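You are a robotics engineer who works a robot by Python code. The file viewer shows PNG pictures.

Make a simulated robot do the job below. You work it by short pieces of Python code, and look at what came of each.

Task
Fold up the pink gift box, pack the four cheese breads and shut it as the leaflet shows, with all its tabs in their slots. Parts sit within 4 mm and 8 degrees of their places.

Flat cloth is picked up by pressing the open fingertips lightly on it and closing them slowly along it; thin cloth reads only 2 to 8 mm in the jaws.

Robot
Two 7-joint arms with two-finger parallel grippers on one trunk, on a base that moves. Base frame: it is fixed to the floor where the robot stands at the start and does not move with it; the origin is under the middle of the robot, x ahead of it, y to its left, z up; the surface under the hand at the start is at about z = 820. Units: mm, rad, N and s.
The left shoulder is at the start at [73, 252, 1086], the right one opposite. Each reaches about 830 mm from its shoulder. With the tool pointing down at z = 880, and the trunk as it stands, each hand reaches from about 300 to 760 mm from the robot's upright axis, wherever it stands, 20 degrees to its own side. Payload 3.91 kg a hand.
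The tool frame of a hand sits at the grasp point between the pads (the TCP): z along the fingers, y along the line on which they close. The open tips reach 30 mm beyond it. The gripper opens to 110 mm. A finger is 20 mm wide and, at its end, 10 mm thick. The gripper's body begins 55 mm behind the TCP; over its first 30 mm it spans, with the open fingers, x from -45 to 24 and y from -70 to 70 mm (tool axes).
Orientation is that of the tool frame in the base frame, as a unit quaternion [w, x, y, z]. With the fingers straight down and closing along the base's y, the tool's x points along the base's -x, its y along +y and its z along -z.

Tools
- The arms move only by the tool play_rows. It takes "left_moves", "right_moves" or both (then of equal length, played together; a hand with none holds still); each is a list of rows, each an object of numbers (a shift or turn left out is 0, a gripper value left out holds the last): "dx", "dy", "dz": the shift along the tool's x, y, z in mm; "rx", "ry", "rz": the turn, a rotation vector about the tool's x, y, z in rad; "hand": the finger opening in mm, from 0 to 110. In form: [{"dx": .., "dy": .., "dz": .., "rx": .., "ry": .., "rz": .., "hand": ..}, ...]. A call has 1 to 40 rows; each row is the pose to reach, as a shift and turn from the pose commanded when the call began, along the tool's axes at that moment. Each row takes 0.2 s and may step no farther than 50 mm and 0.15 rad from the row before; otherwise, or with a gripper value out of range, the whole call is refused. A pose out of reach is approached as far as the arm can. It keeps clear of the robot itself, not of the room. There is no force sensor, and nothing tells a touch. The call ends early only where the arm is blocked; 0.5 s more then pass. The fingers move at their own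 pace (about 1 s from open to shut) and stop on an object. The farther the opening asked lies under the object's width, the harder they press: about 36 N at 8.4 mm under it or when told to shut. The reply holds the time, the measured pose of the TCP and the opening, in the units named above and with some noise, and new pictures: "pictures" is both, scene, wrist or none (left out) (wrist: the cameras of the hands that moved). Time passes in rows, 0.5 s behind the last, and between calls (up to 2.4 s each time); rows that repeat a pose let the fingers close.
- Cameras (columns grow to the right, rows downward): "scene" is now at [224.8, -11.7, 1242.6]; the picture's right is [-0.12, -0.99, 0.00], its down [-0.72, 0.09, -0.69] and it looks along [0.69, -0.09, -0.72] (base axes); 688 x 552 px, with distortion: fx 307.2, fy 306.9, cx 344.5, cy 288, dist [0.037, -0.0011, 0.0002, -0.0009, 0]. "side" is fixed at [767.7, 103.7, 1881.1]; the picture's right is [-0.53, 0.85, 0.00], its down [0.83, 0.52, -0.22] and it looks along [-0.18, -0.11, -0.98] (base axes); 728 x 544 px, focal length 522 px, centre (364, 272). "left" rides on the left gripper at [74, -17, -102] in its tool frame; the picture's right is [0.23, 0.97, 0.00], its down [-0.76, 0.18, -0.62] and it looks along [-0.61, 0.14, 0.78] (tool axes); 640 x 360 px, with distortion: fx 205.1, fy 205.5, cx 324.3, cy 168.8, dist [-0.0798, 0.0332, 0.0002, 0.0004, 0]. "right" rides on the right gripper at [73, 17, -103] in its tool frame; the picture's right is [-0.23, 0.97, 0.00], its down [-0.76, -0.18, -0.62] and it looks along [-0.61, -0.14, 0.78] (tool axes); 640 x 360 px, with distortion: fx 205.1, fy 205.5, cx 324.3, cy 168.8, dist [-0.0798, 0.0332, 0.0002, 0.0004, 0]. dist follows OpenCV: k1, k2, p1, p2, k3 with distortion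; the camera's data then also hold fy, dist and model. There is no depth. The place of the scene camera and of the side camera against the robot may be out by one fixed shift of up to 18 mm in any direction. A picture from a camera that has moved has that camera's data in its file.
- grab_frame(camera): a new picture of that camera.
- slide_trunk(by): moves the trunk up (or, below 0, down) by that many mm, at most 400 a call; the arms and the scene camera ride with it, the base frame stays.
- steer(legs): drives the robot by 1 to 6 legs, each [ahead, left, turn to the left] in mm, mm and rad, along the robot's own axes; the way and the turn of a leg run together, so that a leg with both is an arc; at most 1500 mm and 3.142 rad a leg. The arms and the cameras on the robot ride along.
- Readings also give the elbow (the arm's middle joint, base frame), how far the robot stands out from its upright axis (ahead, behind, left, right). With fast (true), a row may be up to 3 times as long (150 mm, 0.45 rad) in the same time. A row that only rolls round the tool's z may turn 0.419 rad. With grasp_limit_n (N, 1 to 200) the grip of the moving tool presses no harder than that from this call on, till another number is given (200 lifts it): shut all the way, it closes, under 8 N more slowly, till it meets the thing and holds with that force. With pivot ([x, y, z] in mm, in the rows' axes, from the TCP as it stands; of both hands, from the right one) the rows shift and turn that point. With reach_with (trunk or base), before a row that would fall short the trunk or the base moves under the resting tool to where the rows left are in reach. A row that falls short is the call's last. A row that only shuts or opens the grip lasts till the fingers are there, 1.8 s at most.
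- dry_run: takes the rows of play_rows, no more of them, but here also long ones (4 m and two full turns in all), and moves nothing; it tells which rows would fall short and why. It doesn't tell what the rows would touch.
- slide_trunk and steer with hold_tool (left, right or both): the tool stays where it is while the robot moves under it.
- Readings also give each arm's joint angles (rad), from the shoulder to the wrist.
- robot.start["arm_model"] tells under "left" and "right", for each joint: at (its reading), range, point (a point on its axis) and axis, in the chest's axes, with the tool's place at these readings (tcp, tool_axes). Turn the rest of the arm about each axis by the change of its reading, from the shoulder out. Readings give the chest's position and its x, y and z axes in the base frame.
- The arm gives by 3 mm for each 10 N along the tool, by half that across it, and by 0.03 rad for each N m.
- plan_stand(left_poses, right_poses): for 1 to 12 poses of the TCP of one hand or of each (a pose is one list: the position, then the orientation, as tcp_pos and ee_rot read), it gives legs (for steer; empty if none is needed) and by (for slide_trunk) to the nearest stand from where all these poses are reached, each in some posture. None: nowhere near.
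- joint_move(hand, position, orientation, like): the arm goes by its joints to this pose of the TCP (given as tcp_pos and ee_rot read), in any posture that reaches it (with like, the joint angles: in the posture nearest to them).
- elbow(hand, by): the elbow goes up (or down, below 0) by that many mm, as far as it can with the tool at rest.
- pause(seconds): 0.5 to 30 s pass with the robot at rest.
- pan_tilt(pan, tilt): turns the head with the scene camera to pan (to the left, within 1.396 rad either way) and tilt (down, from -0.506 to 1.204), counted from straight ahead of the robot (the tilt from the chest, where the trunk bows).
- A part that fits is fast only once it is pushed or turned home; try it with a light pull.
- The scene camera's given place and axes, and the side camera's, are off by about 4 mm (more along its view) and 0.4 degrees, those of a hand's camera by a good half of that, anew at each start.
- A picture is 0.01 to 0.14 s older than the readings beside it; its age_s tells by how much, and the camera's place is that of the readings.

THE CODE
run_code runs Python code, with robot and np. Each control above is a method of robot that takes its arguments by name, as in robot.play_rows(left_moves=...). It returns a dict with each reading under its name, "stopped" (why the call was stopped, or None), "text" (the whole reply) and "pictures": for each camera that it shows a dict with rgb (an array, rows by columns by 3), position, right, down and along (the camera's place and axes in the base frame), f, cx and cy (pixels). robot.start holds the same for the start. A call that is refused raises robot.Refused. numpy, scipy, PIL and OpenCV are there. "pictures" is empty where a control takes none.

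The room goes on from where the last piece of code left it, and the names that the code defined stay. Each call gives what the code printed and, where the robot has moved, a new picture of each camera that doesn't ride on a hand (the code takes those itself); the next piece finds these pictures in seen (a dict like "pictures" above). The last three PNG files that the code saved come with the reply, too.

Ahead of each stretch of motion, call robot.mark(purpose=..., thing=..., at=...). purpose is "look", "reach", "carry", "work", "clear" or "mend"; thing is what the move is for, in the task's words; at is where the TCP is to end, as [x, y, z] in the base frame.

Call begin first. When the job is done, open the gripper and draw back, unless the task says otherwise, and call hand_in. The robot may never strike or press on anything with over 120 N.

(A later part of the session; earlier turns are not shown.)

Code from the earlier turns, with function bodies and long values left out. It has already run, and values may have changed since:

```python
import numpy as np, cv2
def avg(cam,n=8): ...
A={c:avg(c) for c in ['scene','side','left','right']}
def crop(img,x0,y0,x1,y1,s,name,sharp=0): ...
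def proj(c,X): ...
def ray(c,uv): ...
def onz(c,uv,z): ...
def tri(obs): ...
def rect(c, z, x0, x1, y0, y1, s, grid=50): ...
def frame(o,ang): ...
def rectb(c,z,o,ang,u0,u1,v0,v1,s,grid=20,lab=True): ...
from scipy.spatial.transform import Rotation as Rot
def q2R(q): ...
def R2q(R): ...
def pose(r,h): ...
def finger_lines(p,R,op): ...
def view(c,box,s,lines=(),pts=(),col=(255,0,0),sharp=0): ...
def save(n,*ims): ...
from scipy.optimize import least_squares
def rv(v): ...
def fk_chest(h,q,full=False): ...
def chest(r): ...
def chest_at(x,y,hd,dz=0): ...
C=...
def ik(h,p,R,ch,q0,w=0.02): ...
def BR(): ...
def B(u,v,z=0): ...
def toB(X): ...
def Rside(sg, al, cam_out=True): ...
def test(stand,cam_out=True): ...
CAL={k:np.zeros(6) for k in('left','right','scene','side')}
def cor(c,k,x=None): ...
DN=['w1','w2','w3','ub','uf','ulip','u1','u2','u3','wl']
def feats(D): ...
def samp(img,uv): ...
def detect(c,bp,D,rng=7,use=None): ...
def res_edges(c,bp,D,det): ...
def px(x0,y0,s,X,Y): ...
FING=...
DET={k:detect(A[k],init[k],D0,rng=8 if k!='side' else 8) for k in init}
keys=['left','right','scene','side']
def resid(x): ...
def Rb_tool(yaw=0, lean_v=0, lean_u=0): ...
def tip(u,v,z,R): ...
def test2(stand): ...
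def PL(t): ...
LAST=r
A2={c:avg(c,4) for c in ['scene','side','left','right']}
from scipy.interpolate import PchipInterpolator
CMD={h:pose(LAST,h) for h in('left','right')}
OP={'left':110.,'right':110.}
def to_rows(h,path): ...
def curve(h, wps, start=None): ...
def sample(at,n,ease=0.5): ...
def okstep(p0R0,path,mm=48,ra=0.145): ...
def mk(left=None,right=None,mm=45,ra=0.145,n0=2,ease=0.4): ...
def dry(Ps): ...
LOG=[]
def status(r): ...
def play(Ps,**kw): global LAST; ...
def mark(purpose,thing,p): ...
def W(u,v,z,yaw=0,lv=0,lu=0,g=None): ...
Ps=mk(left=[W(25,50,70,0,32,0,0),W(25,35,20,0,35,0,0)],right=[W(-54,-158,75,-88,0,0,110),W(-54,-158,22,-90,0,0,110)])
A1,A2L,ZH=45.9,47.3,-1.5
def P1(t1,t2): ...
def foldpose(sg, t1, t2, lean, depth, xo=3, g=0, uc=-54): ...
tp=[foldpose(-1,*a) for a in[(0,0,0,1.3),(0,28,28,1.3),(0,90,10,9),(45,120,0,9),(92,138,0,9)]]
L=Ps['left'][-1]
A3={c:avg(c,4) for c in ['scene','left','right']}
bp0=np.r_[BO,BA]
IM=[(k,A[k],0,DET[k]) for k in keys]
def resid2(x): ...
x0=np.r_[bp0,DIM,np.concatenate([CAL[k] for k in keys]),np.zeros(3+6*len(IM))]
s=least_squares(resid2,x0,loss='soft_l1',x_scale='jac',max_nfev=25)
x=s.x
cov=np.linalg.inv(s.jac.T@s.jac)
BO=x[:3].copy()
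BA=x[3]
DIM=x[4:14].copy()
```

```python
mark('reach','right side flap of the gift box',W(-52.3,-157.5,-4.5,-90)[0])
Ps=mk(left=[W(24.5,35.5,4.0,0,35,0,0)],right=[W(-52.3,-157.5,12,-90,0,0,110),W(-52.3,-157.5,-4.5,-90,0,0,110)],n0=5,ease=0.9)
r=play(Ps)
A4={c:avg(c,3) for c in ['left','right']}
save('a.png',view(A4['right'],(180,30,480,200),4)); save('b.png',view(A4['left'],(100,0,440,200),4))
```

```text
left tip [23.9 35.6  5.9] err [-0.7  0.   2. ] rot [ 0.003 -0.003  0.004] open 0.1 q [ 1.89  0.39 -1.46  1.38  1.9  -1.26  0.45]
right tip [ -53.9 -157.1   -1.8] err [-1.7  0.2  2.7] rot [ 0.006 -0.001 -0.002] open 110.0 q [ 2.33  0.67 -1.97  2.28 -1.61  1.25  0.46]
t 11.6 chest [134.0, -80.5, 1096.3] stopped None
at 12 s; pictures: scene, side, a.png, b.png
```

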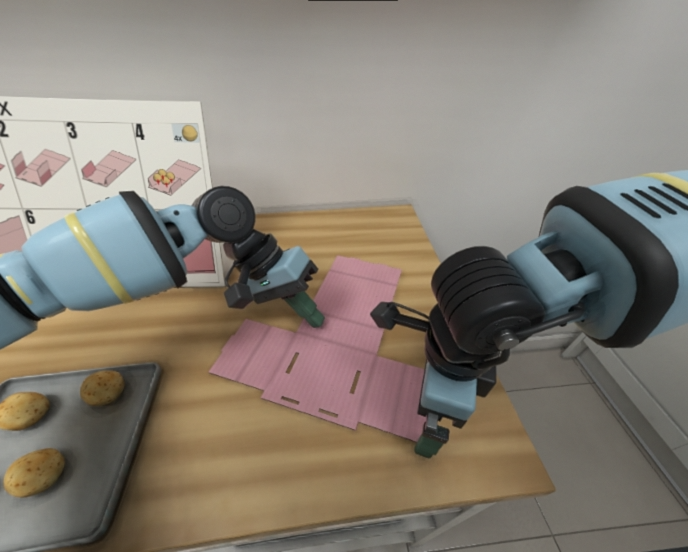

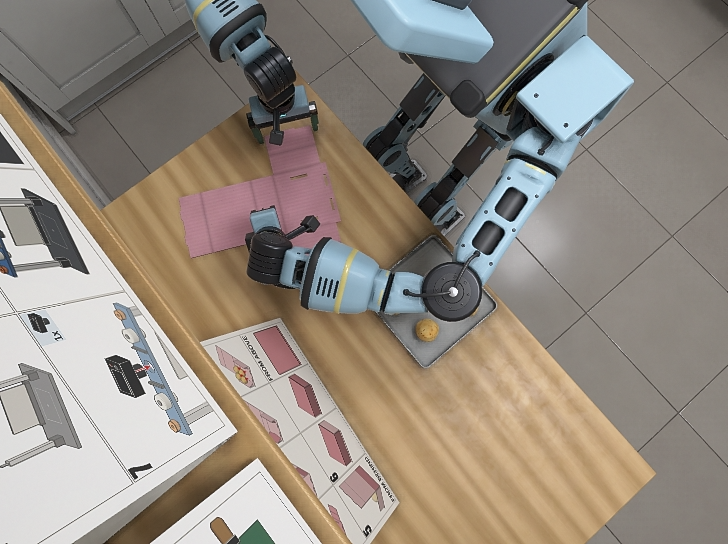

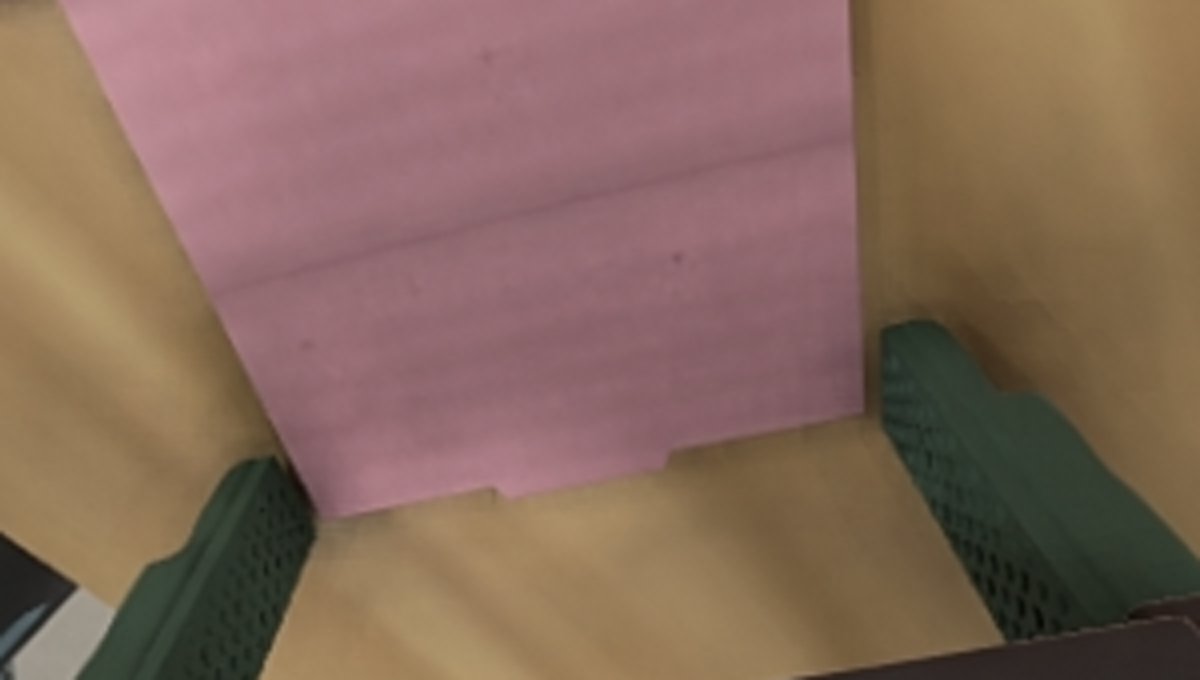

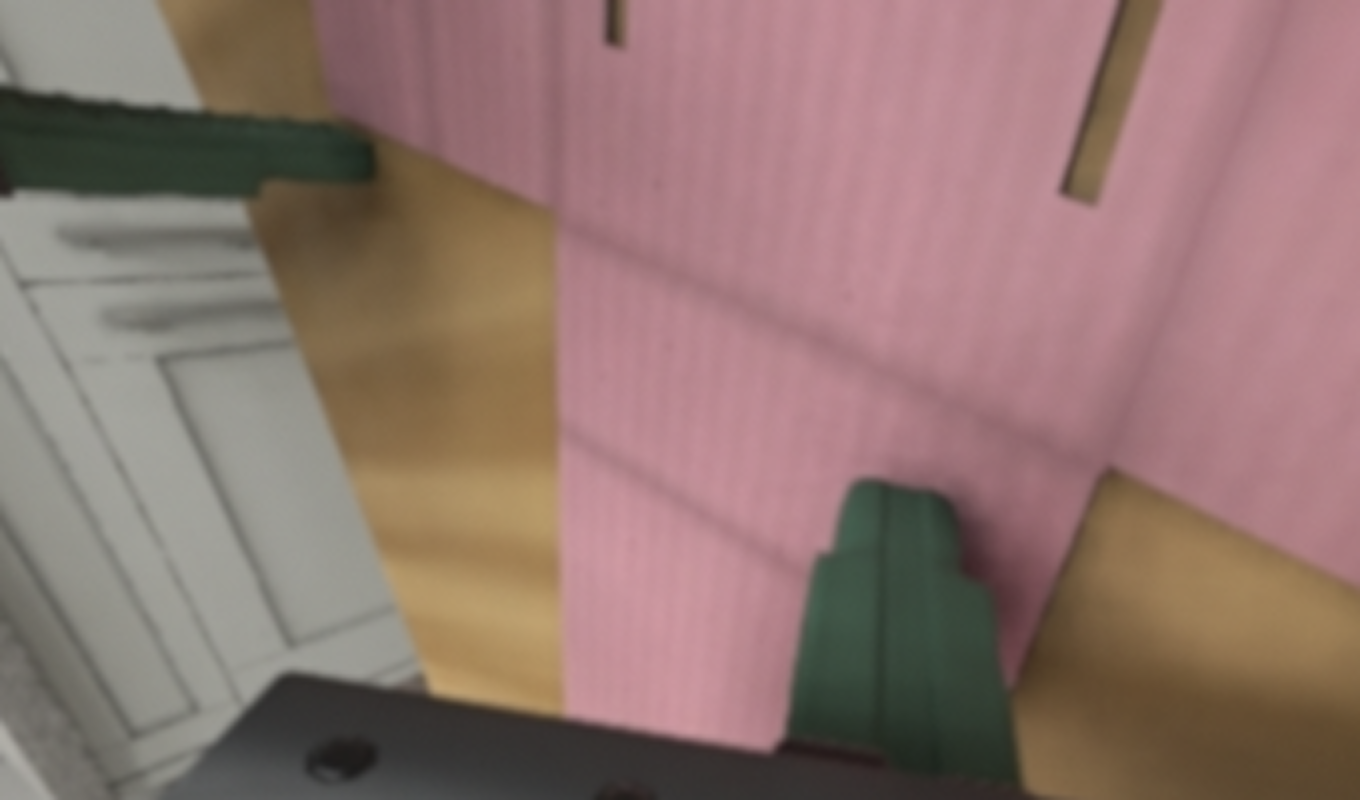

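```python
mark('reach','right side flap of the gift box',W(-52.3,-157.5,-2.3,-90)[0])
w=W(-52.3,-157.5,-2.3,-90,0,0,92)
r=play({'right':[w]*5},grasp_limit_n=6)
A4={c:avg(c,2) for c in ['left','right']}
save('a.png',view(A4['right'],(180,30,480,200),4))
```

```text
left tip [24.  35.4  5.8] err [-0.7 -0.1  1.8] rot [-0.    -0.001  0.006] open 0.1 q [ 1.89  0.39 -1.46  1.38  1.9  -1.26  0.45]
right tip [ -54.4 -157.1   -1.8] err [-2.1  0.2  0.5] rot [ 0.006 -0.001 -0.002] open 103.4 q [ 2.33  0.67 -1.97  2.28 -1.61  1.26  0.46]
t 12.7 chest [134.3, -80.6, 1096.1] stopped None
at 13 s; pictures: scene, side, a.png
```

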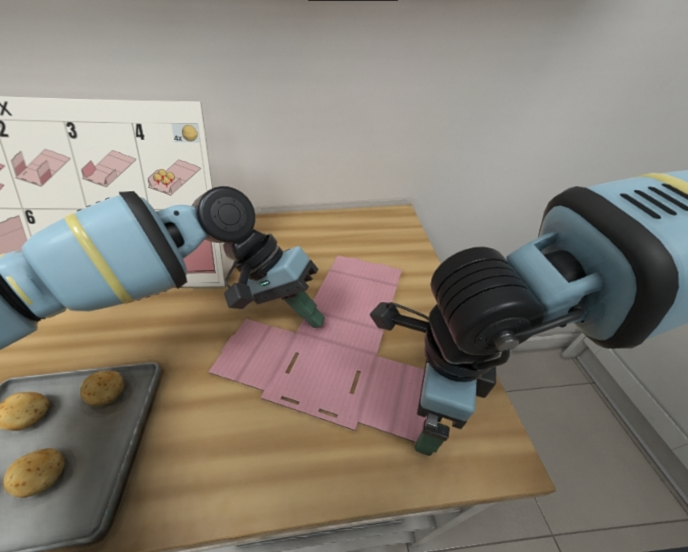

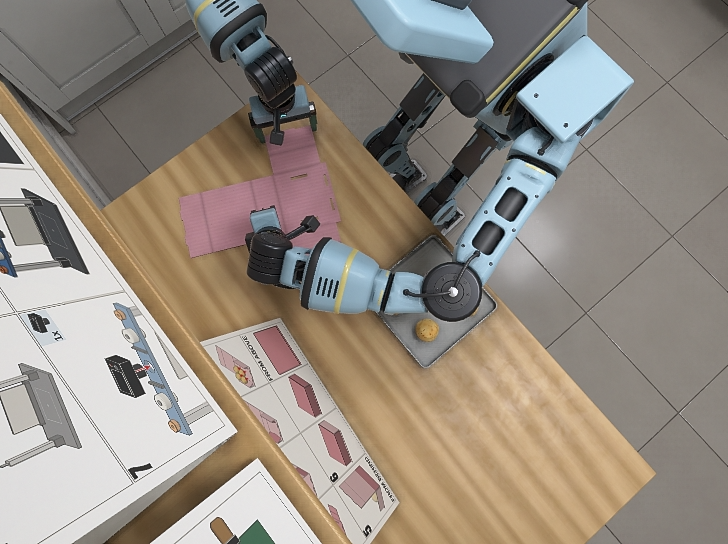

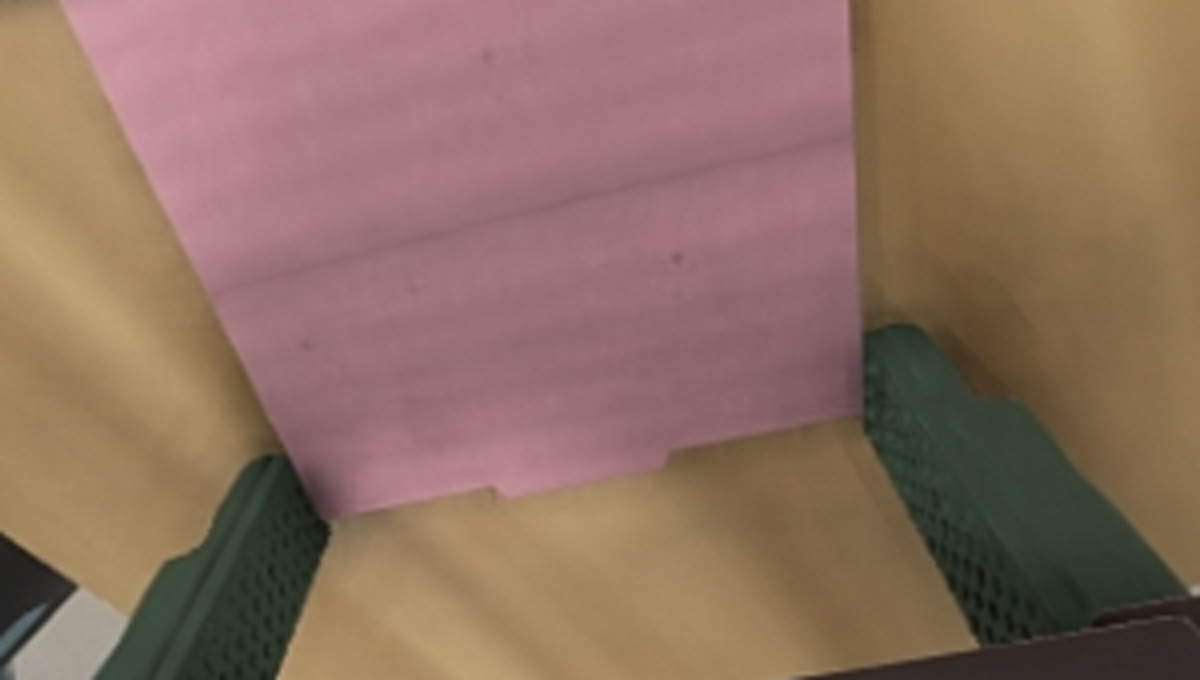

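```python
BO[2]=823.0; A1,A2L,ZH=45.7,46.8,-1.3
def fp(t1,t2,lean,depth,xo=3): return foldpose(-1,t1,t2,lean,depth,xo,92,-52.4)
path=[fp(0,t,t,1.2) for t in(2,6,11,17,23,28)]
print([np.round(toB(p+R[:,2]*30),1).tolist() for p,R,g in path])
mark('work','right side flap of the gift box',path[-1][0])
r=play({'right':path},grasp_limit_n=6)
def flap_lines(sg,t1,t2):
    a=np.radians(t1); c1=np.array([67.9,ZH]); c2=c1+A1*np.array([np.cos(a),np.sin(a)]); e=P1(t1,t2); L=[]
    for u in(-2,-105.7):
        L+=[(B(u,sg*c1[0],c1[1]),B(u,sg*c2[0],c2[1])),(B(u,sg*c2[0],c2[1]),B(u,sg*e[0],e[1]))]
    for c in(c1,c2,e): L.append((B(-2,sg*c[0],c[1]),B(-105.7,sg*c[0],c[1])))
    return L
def look(n=2):
    global C
    C={c:cor(avg(c,n),c) for c in ['scene','side','left','right']}
look()
FLn=flap_lines(-1,0,28)
save('a.png',view(C['right'],(130,0,530,220),3.2,FLn)); save('b.png',view(C['left'],(80,0,380,140),4,FLn)); save('c.png',view(C['scene'],(250,300,480,480),5,FLn))
```

```text
[[-52.4, -157.4, -1.0], [-52.4, -157.3, 2.1], [-52.4, -156.8, 5.9], [-52.4, -155.8, 10.4], [-52.4, -154.4, 14.7], [-52.4, -152.8, 18.2]]
left tip [24.2 36.5  4.9] err [-0.4  0.9  1.6] rot [ 0.004 -0.002  0.004] open 0.1 q [ 1.89  0.39 -1.46  1.38  1.9  -1.26  0.45]
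right tip [ -54.4 -153.4   19.4] err [-1.8 -0.4  1.1] rot [-0.006  0.004 -0.008] open 103.5 q [ 2.35  0.32 -1.98  1.96 -1.26  1.63  0.42]
t 14.4 chest [134.1, -80.7, 1096.2] stopped None
at 14 s; pictures: scene, side, a.png, b.png, c.png
```

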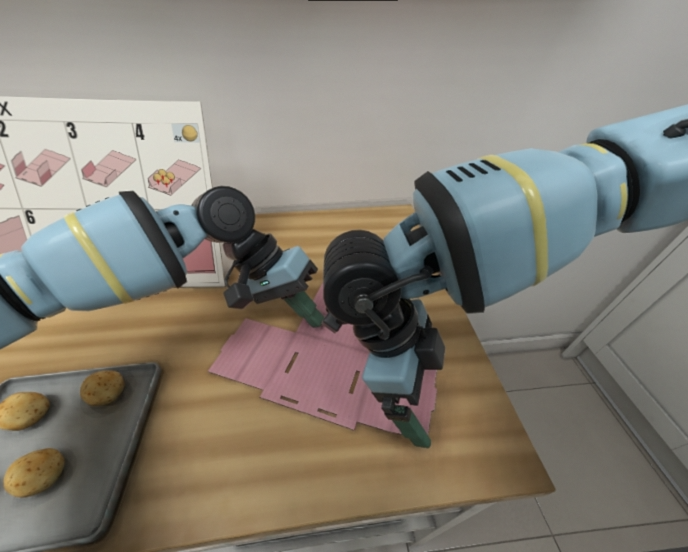

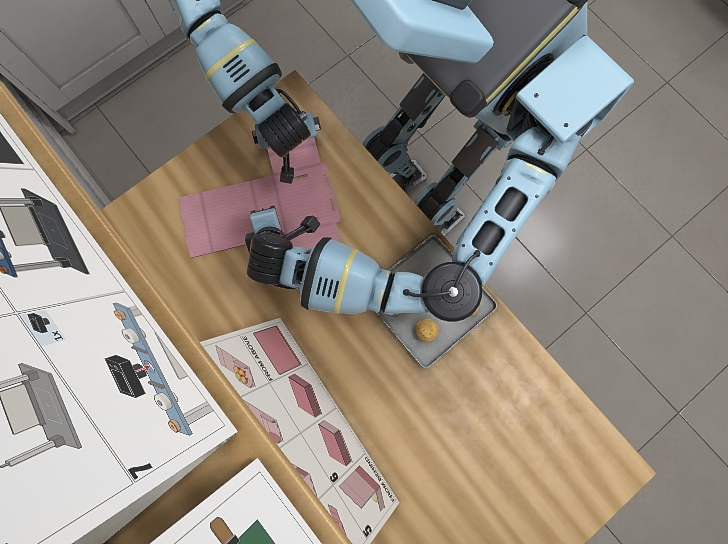

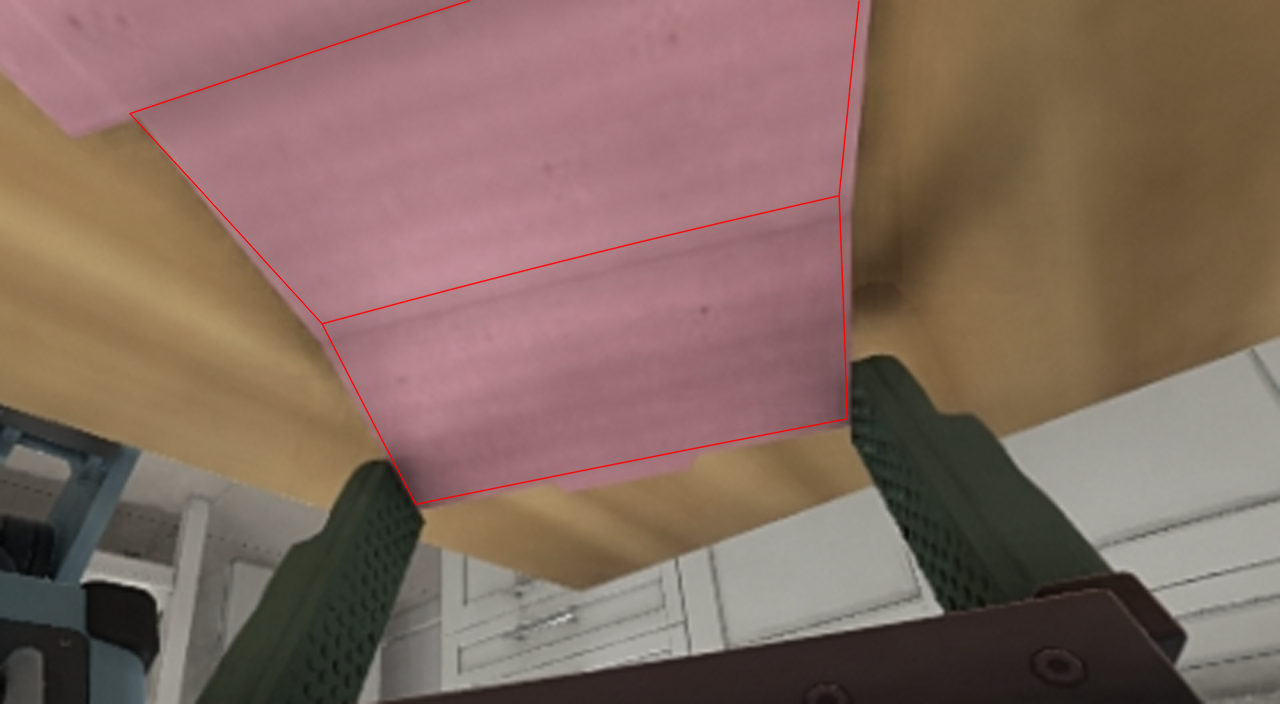

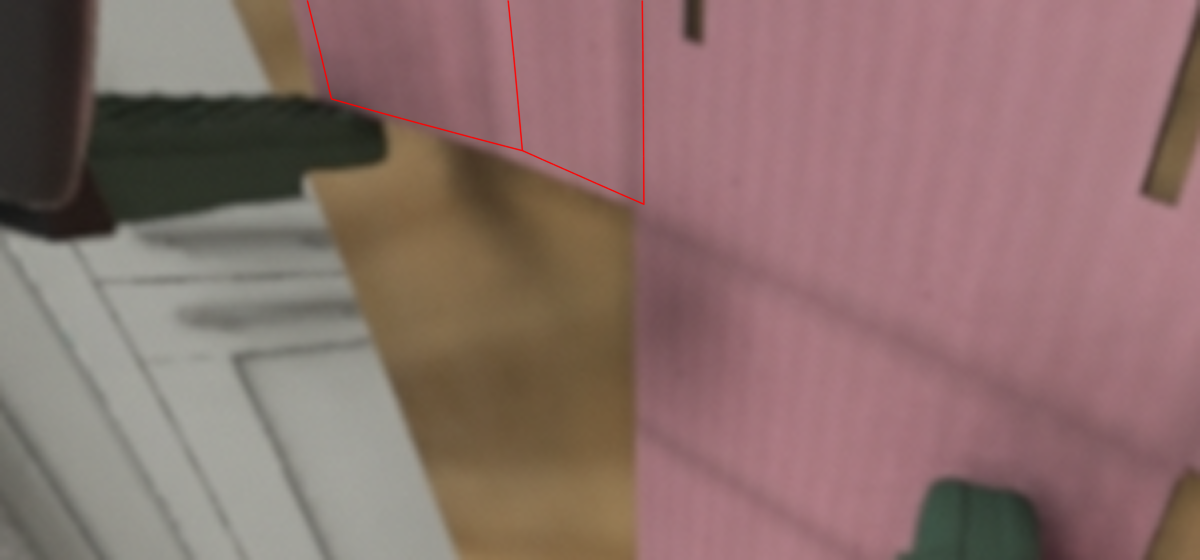

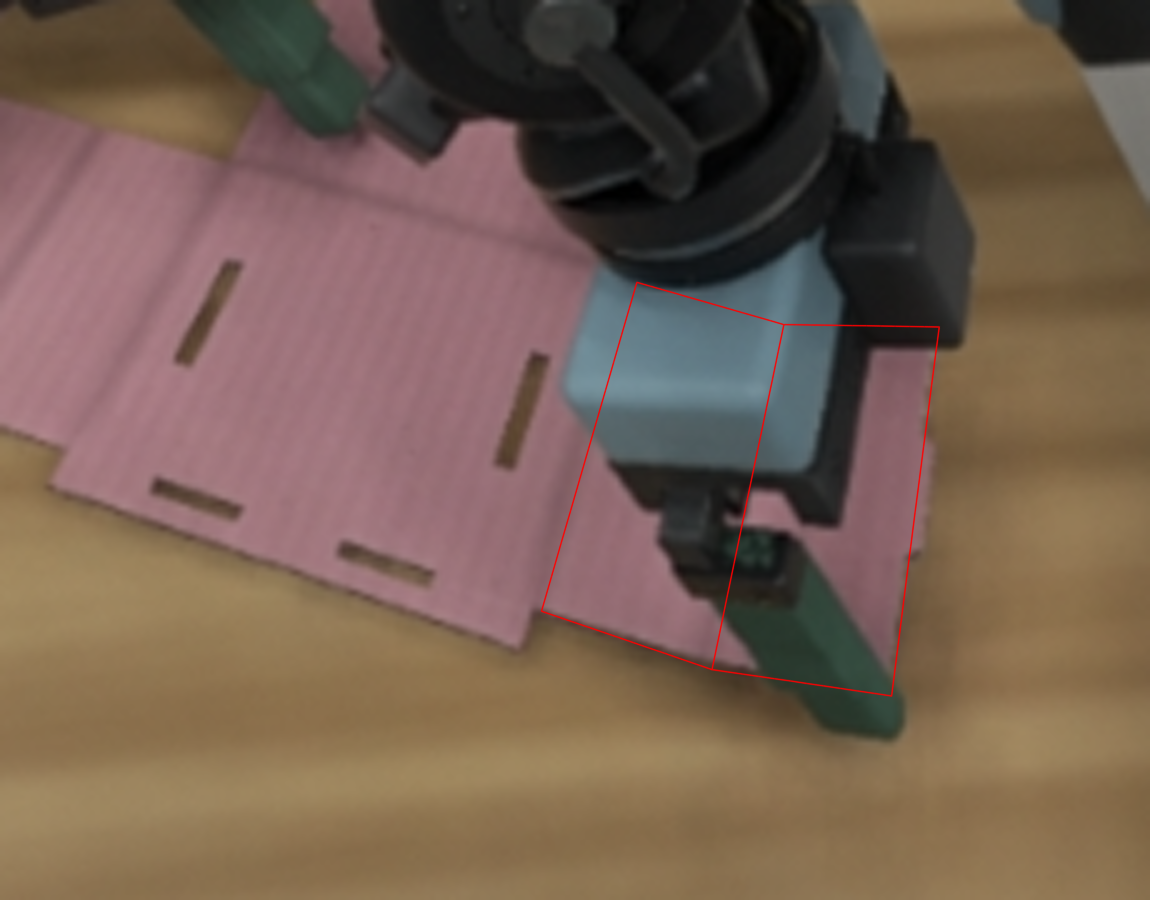

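```python
def sched(rowsdef,depth=1.2,xo=3,s0=0):
    out=[]
    for t1,t2,lean,sl in rowsdef:
        rel=np.radians(t1+t2-lean); ds=sl-s0; s0=sl; depth+=ds*np.sin(rel); xo+=ds*np.cos(rel); out.append((t1,t2,lean,depth,xo))
    return out
sc=sched([(0,33,29,0),(0,40,29,0),(0,48,27,.2),(0,56,24,.5),(0,65,19,1.2),(0,75,13,3),(0,85,7,5),(0,95,2,7),(0,103,0,8.5),(0,107,0,9)])
print(np.round(sc,1))
path=[fp(*a) for a in sc]
mark('work','right side flap of the gift box',path[-1][0])
r=play({'right':path},grasp_limit_n=6)
look()
FLn=flap_lines(-1,0,107)
save('a.png',view(C['right'],(130,0,530,220),3.2,FLn)); save('b.png',view(C['left'],(80,0,380,140),4,FLn)); save('c.png',view(C['scene'],(250,300,480,480),5,FLn))
```

```text
[[  0.   33.   29.    1.2   3. ]
 [  0.   40.   29.    1.2   3. ]
 [  0.   48.   27.    1.3   3.2]
 [  0.   56.   24.    1.4   3.4]
 [  0.   65.   19.    1.9   3.9]
 [  0.   75.   13.    3.5   4.8]
 [  0.   85.    7.    5.5   5.2]
 [  0.   95.    2.    7.5   5.1]
 [  0.  103.    0.    8.9   4.7]
 [  0.  107.    0.    9.4   4.6]]
left tip [24.2 35.7  4.9] err [-0.4  0.1  1.6] rot [ 0.003 -0.003  0.004] open 0.1 q [ 1.89  0.39 -1.46  1.38  1.9  -1.26  0.46]
right tip [-55.  -94.9  34.2] err [-2.6  0.5  0.2] rot [-0.002  0.001 -0.   ] open 92.2 q [ 2.36  0.5  -1.86  2.12 -1.46  1.32  0.45]
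t 16.7 chest [134.1, -81.0, 1094.3] stopped None
at 17 s; pictures: scene, side, a.png, b.png, c.png
```

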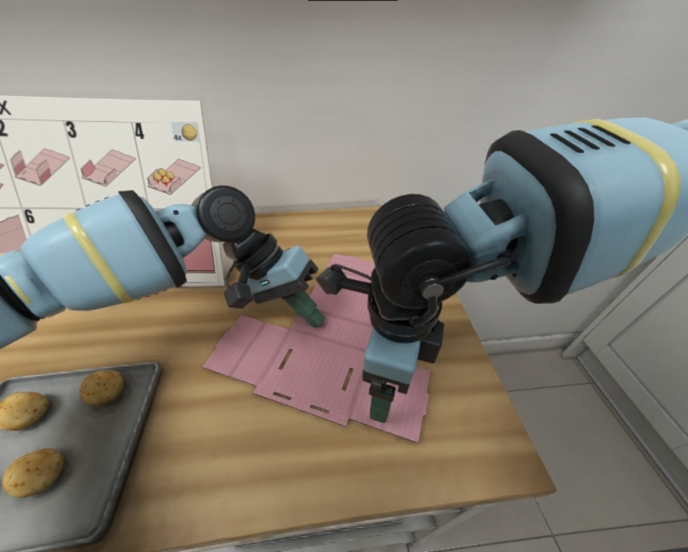

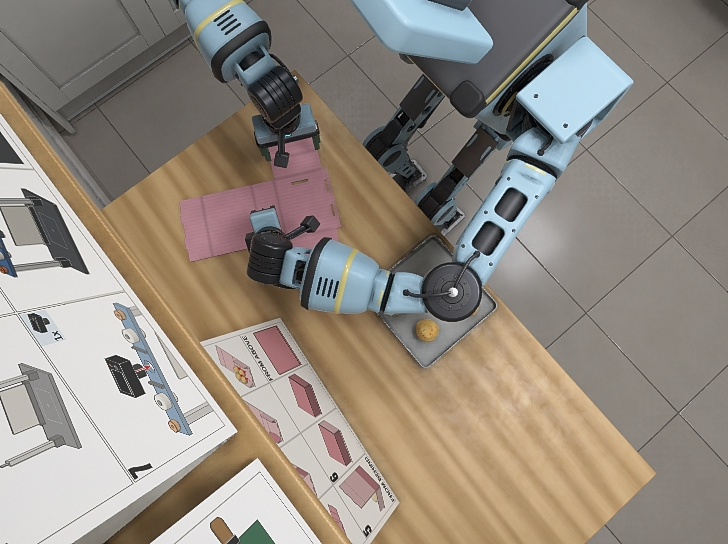

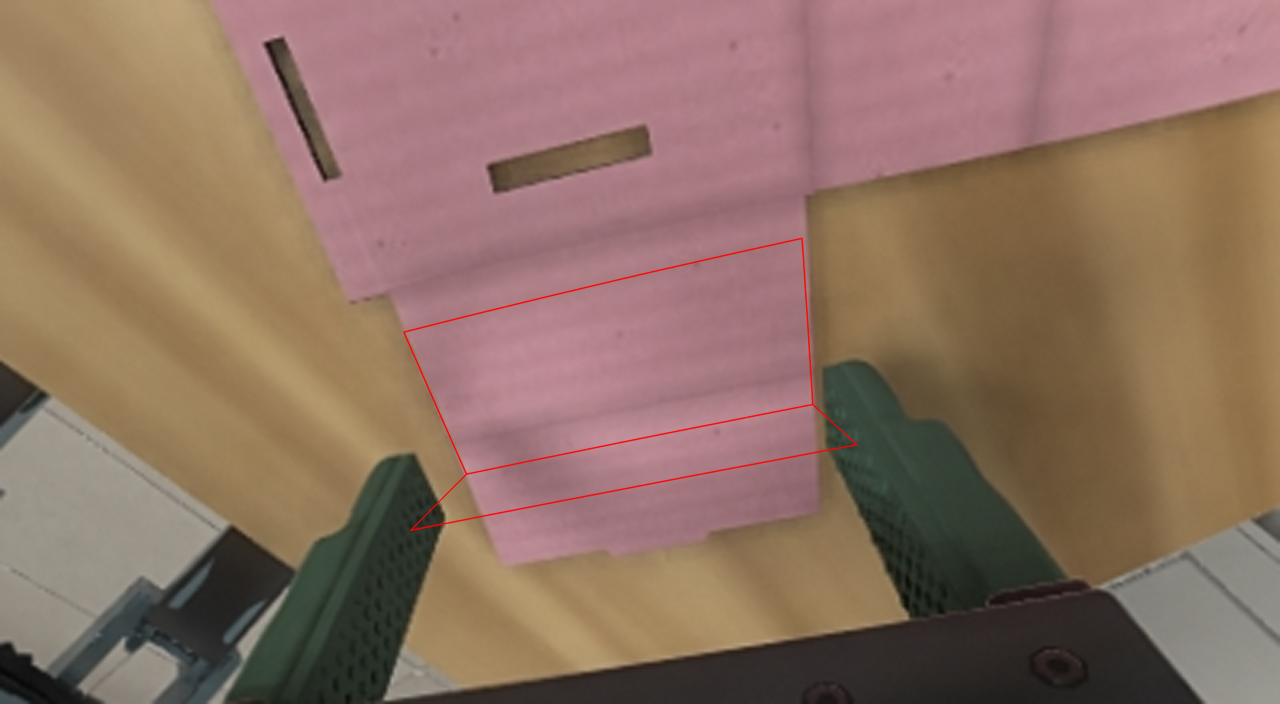

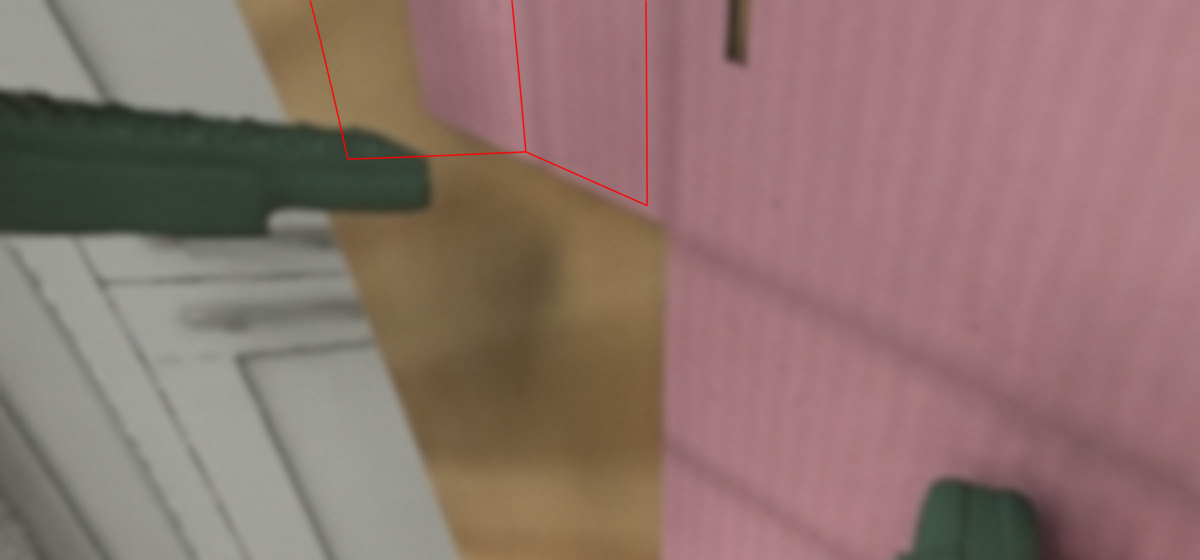

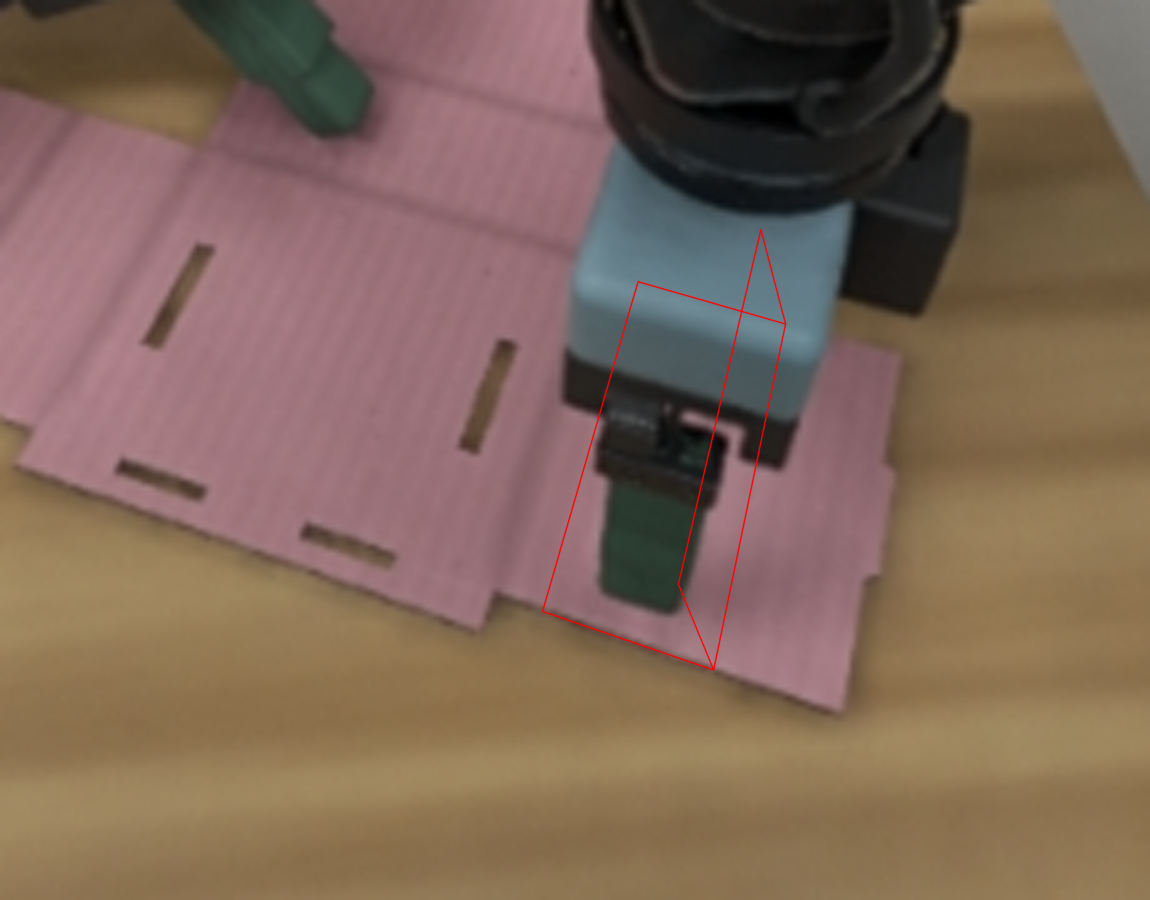

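```python
def fitbox(cams,bp,use,rng=7,it=2,fixz=True):
    for i in range(it):
        dets={k:detect(C[k],bp,DIM,rng=rng if i==0 else 5,use=use) for k in cams}
        def f(x): return np.concatenate([res_edges(C[k],np.r_[x[0],x[1],bp[2],x[2]],DIM,dets[k]) for k in cams])
        s=least_squares(f,[bp[0],bp[1],bp[3]],loss='soft_l1',f_scale=0.5); bp=np.r_[s.x[0],s.x[1],bp[2],s.x[2]]
    print({k:(len(dets[k]),round(float(np.std(res_edges(C[k],bp,DIM,dets[k]))),2)) for k in cams if dets[k]},np.round(bp[:3],1),np.degrees(bp[3]))
    return bp
bp=np.r_[B(0,10,0),BA]
for cams in(['right'],['left'],['scene'],['side'],['right','left','scene']): b=fitbox(cams,bp,lambda p:p[1]>-70)
print(toB(b[:3]))
BO=b[:3].copy(); BA=b[3]
save('a.png',rectb(C['right'],BO[2],BO,BA,-125,15,-185,-20,6,10))
save('b.png',rectb(C['left'],BO[2],BO,BA,-125,15,-185,-20,6,10))
save('c.png',rectb(C['scene'],BO[2],BO,BA,-125,15,-185,-20,6,10))
```

```text
{'right': (18, 0.33)} [ 546.7 -232.3  823. ] -44.43238706826178
{'left': (41, 0.41)} [ 546.4 -233.1  823. ] -44.594184128060064
{'scene': (62, 0.36)} [ 547.8 -229.8  823. ] -44.35397574993376
{'side': (56, 0.09)} [ 545.8 -230.8  823. ] -44.39268429442422
{'right': (18, 0.39), 'left': (41, 0.69), 'scene': (59, 0.75)} [ 546.7 -232.5  823. ] -44.57010275575201
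[ 2.37459222 10.13024048  0.        ]
at 17 s; pictures: a.png, b.png, c.png
```

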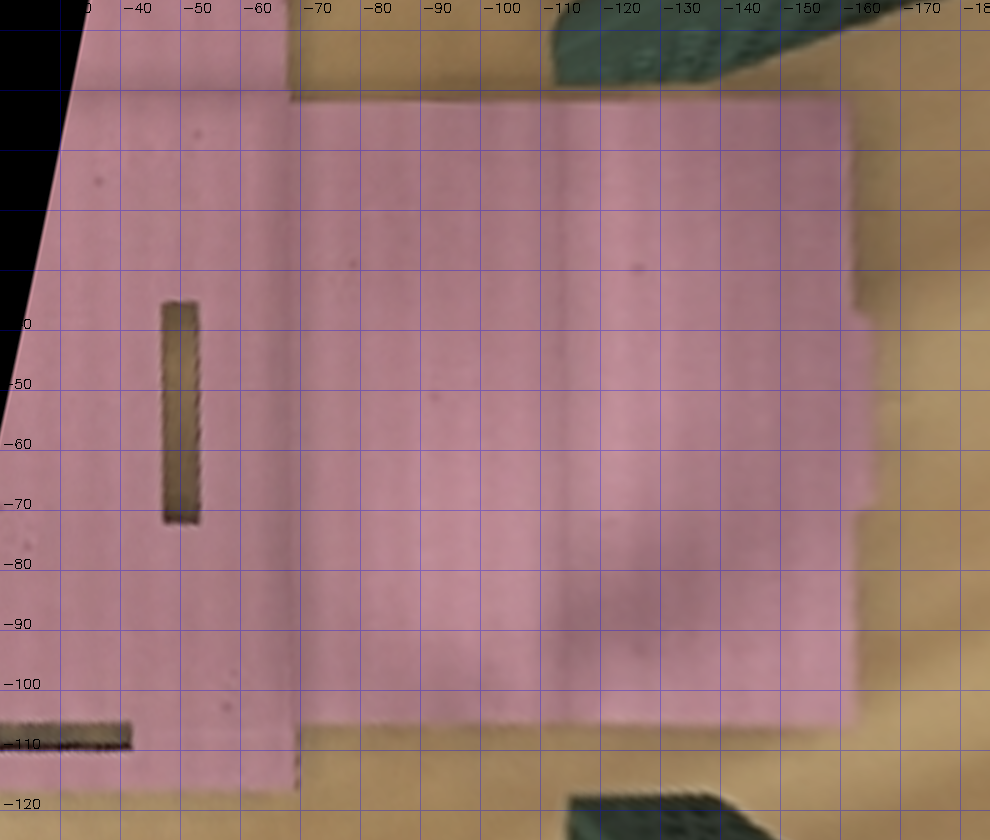

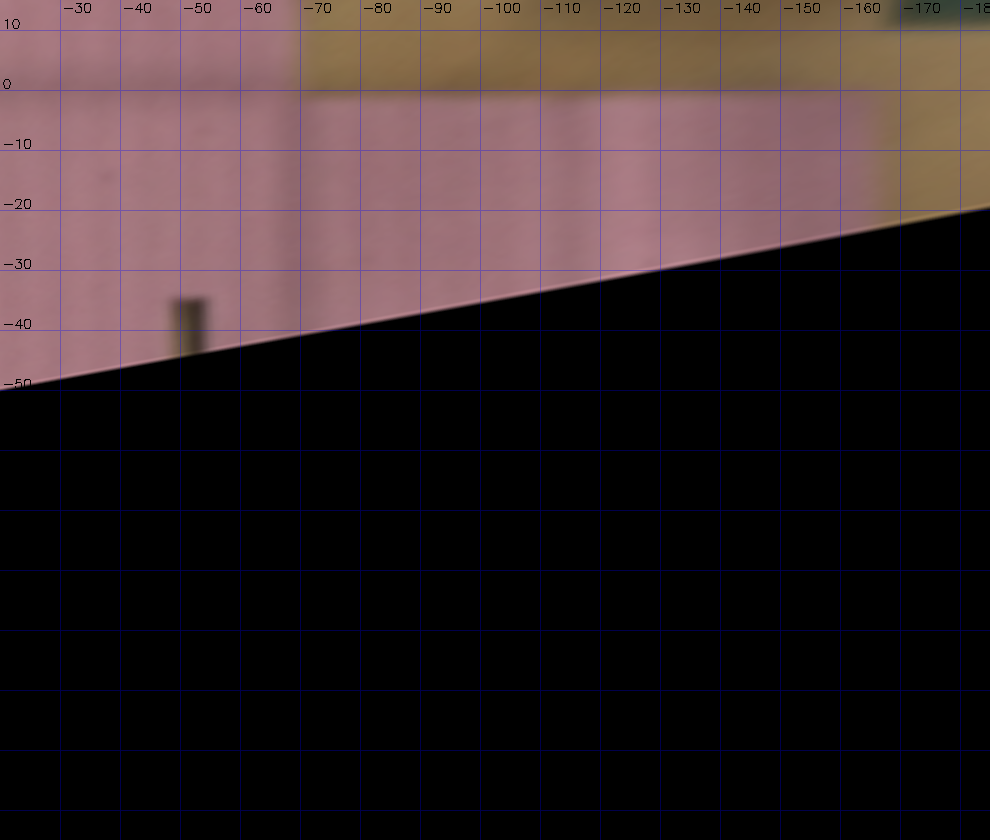

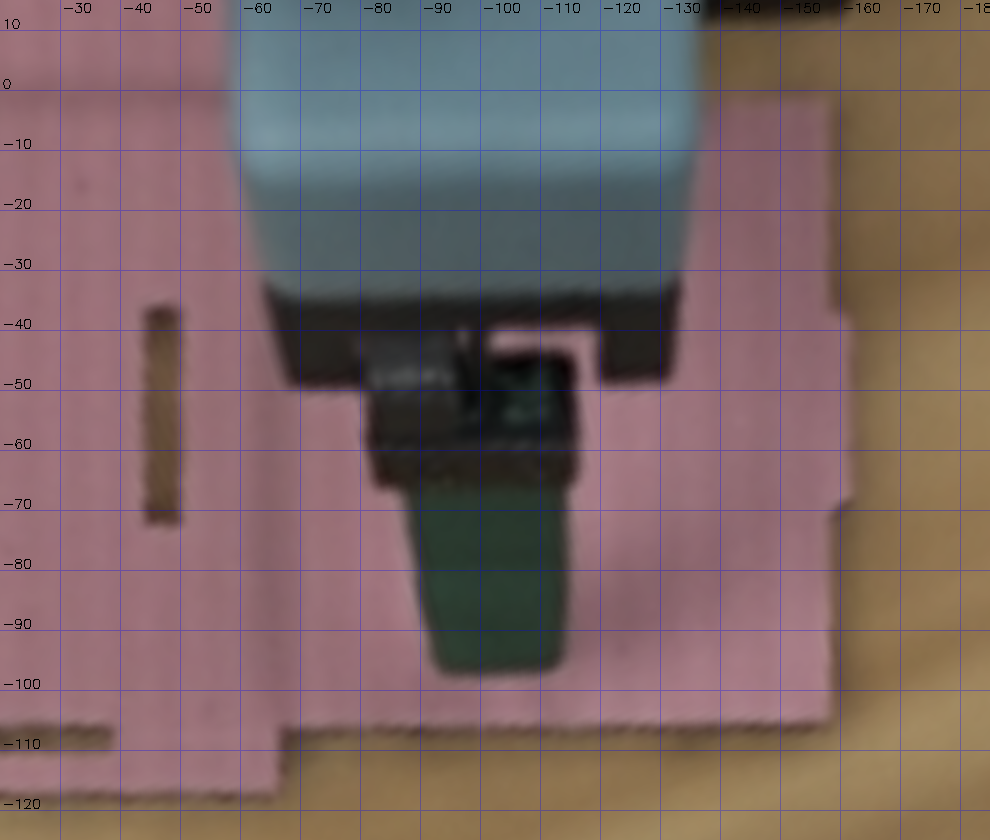

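```python
def Wp(u,v,z,lv,g,fs,yaw=0,lu=0):
    # pose by the tip edge of one pad; fs=-1: finger on the tool's -y side
    R=Rb_tool(yaw,lv,lu); return (B(u,v,z)-R@np.array([0,fs*g/2,30]),R,g)
print(toB(CMD['left'][0]+CMD['left'][1][:,2]*30),toB(CMD['right'][0]+CMD['right'][1][:,2]*30))
Ps=mk(left=[W(15,26,16,0,36,0,0),W(-45,32,17,0,40,0,0),W(-53.5,33,9,0,40,0,0),W(-53.5,33,1.0,0,40,0,0)],
      right=[Wp(-53,-172,18,-3,110,-1,yaw=-12),Wp(-52.5,-169,4,-3,110,-1)])
print(len(Ps['left'])); dry(Ps)
mark('mend','right side flap of the gift box',Ps['right'][-1][0])
r=play(Ps)
look()
save('a.png',view(C['right'],(100,0,540,220),3)); save('b.png',view(C['left'],(40,0,440,200),3))
```

```text
[21.63707985 25.78749975  3.36447255] [ -52.75167476 -106.47367073   34.03830794]
13
every row is in reach
left tip [-53.8  33.4   4.2] err [-0.4  0.2  3.3] rot [ 0.005 -0.002  0.005] open 0.1 q [ 1.8   0.61 -1.42  1.69  1.92 -1.2   0.49]
right tip [ -54.8 -113.2    5.6] err [-2.2  0.9 -1.2] rot [-0.001  0.001  0.002] open 108.3 q [ 2.26  0.55 -1.87  2.16 -1.6   1.27 -1.08]
t 19.8 chest [133.0, -80.5, 1097.1] stopped None
at 20 s; pictures: scene, side, a.png, b.png
```

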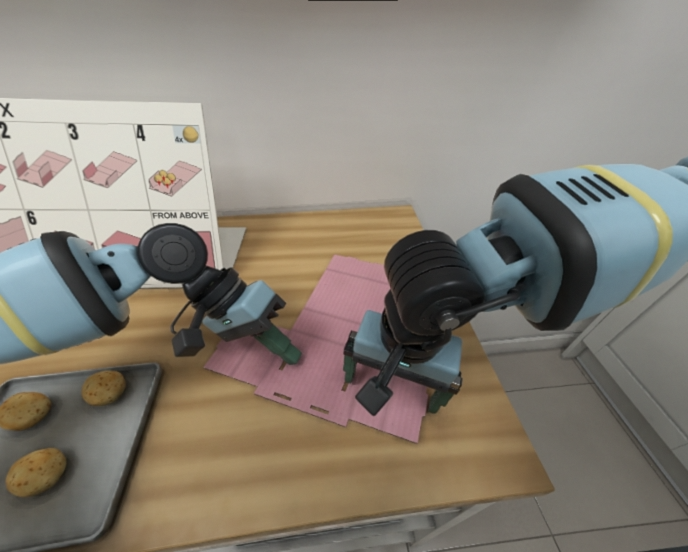

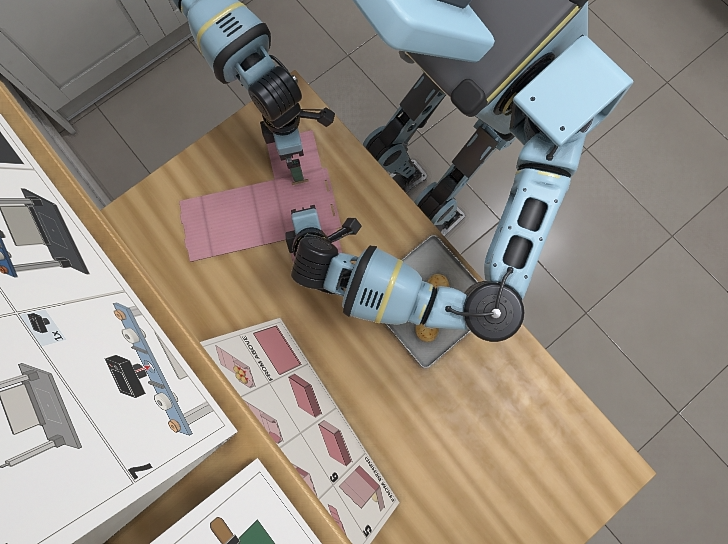

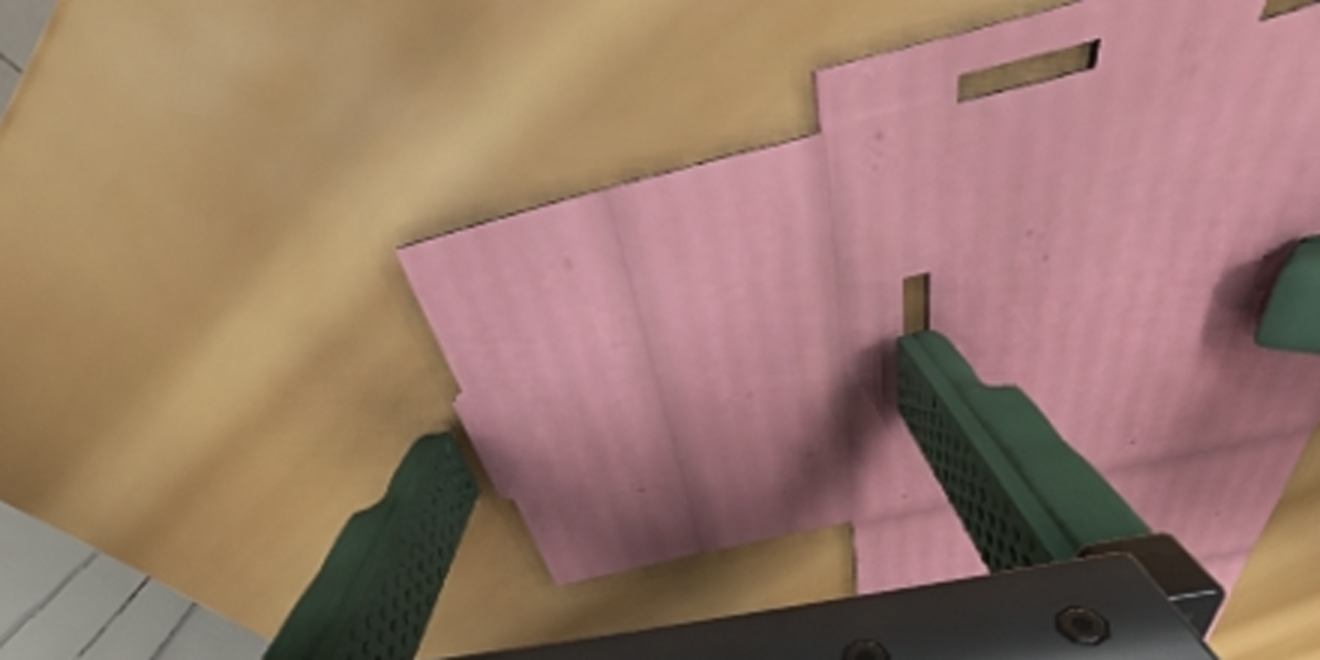

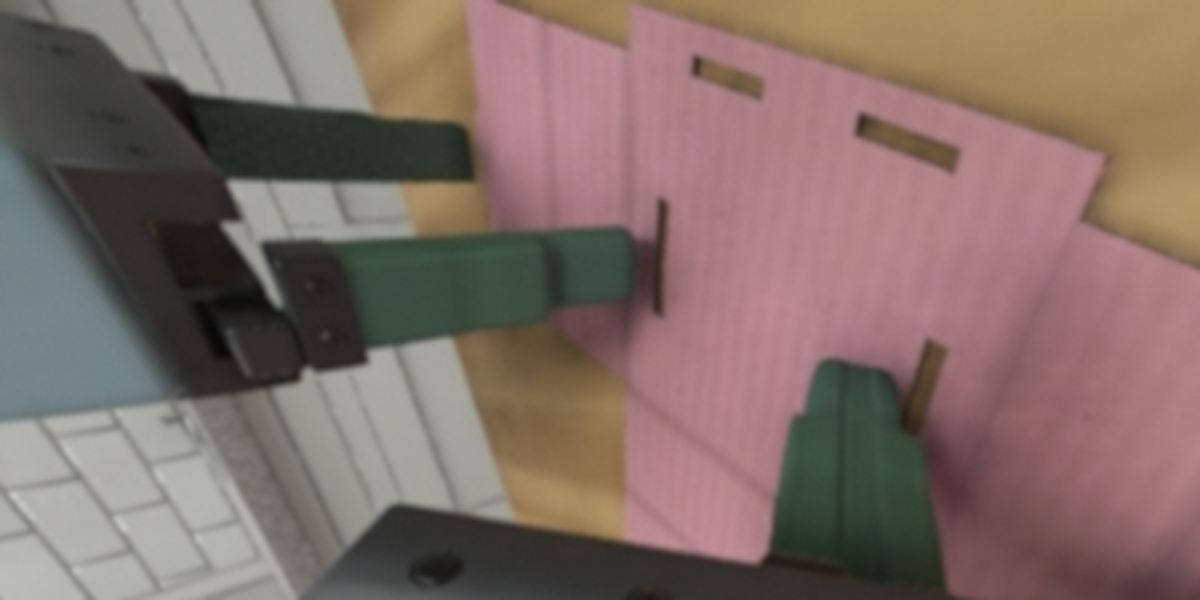

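```python
ERR=np.array([-2.2,0.9,-0.6])
def pad(sg,w,z,lean=3,g=110,gg=None,u=-54,err=None):
    e=ERR if err is None else err
    p,R,_=Wp(u-e[0],sg*w-e[1],z-e[2],sg*lean,g if gg is None else gg,sg); return (p,R,g)
def edgept(t2,pre):
    t=np.radians(t2); return np.array([113.5,-1.3])+(49.9-pre)*np.array([np.cos(t),np.sin(t)])+1.3*np.array([np.sin(t),-np.cos(t)])-[0,1.8]
pts=[(166.5,-1.0),(165,-2.4),(163,-2.4),(161.4,-1.8)]+[edgept(t,2.5) for t in(8,14,21,28,35,42,48)]
print(np.round(pts,1).tolist())
path=[pad(-1,w,z,3,110,108.3) for w,z in pts]
hl=W(-53.5,33,-0.5,0,40,0,0)
mark('work','right side flap of the gift box',path[-1][0])
r=play({'right':path,'left':[hl]*len(path)},grasp_limit_n=20)
look()
FLn=flap_lines(-1,0,48)
save('a.png',view(C['right'],(100,0,540,220),3,FLn)); save('b.png',view(C['left'],(40,0,440,200),3,FLn)); save('c.png',view(C['scene'],(250,300,480,480),5,FLn))
```

```text
[[166.5, -1.0], [165.0, -2.4], [163.0, -2.4], [161.4, -1.8], [160.6, 2.2], [159.8, 7.1], [158.2, 12.7], [156.0, 18.0], [153.1, 23.0], [149.6, 27.7], [146.2, 31.3]]
left tip [-53.8  34.    3.9] err [-0.5  0.9  4.5] rot [ 0.007 -0.006  0.006] open 0.1 q [ 1.79  0.61 -1.42  1.69  1.91 -1.2   0.48]
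right tip [-53.  -94.9  33.8] err [-1.1 -1.5 -0.8] rot [-0.012  0.001 -0.002] open 108.8 q [ 2.31  0.5  -1.82  2.1  -1.51  1.31 -1.1 ]
t 22.4 chest [132.6, -80.2, 1100.0] stopped None
at 22 s; pictures: scene, side, a.png, b.png, c.png
```

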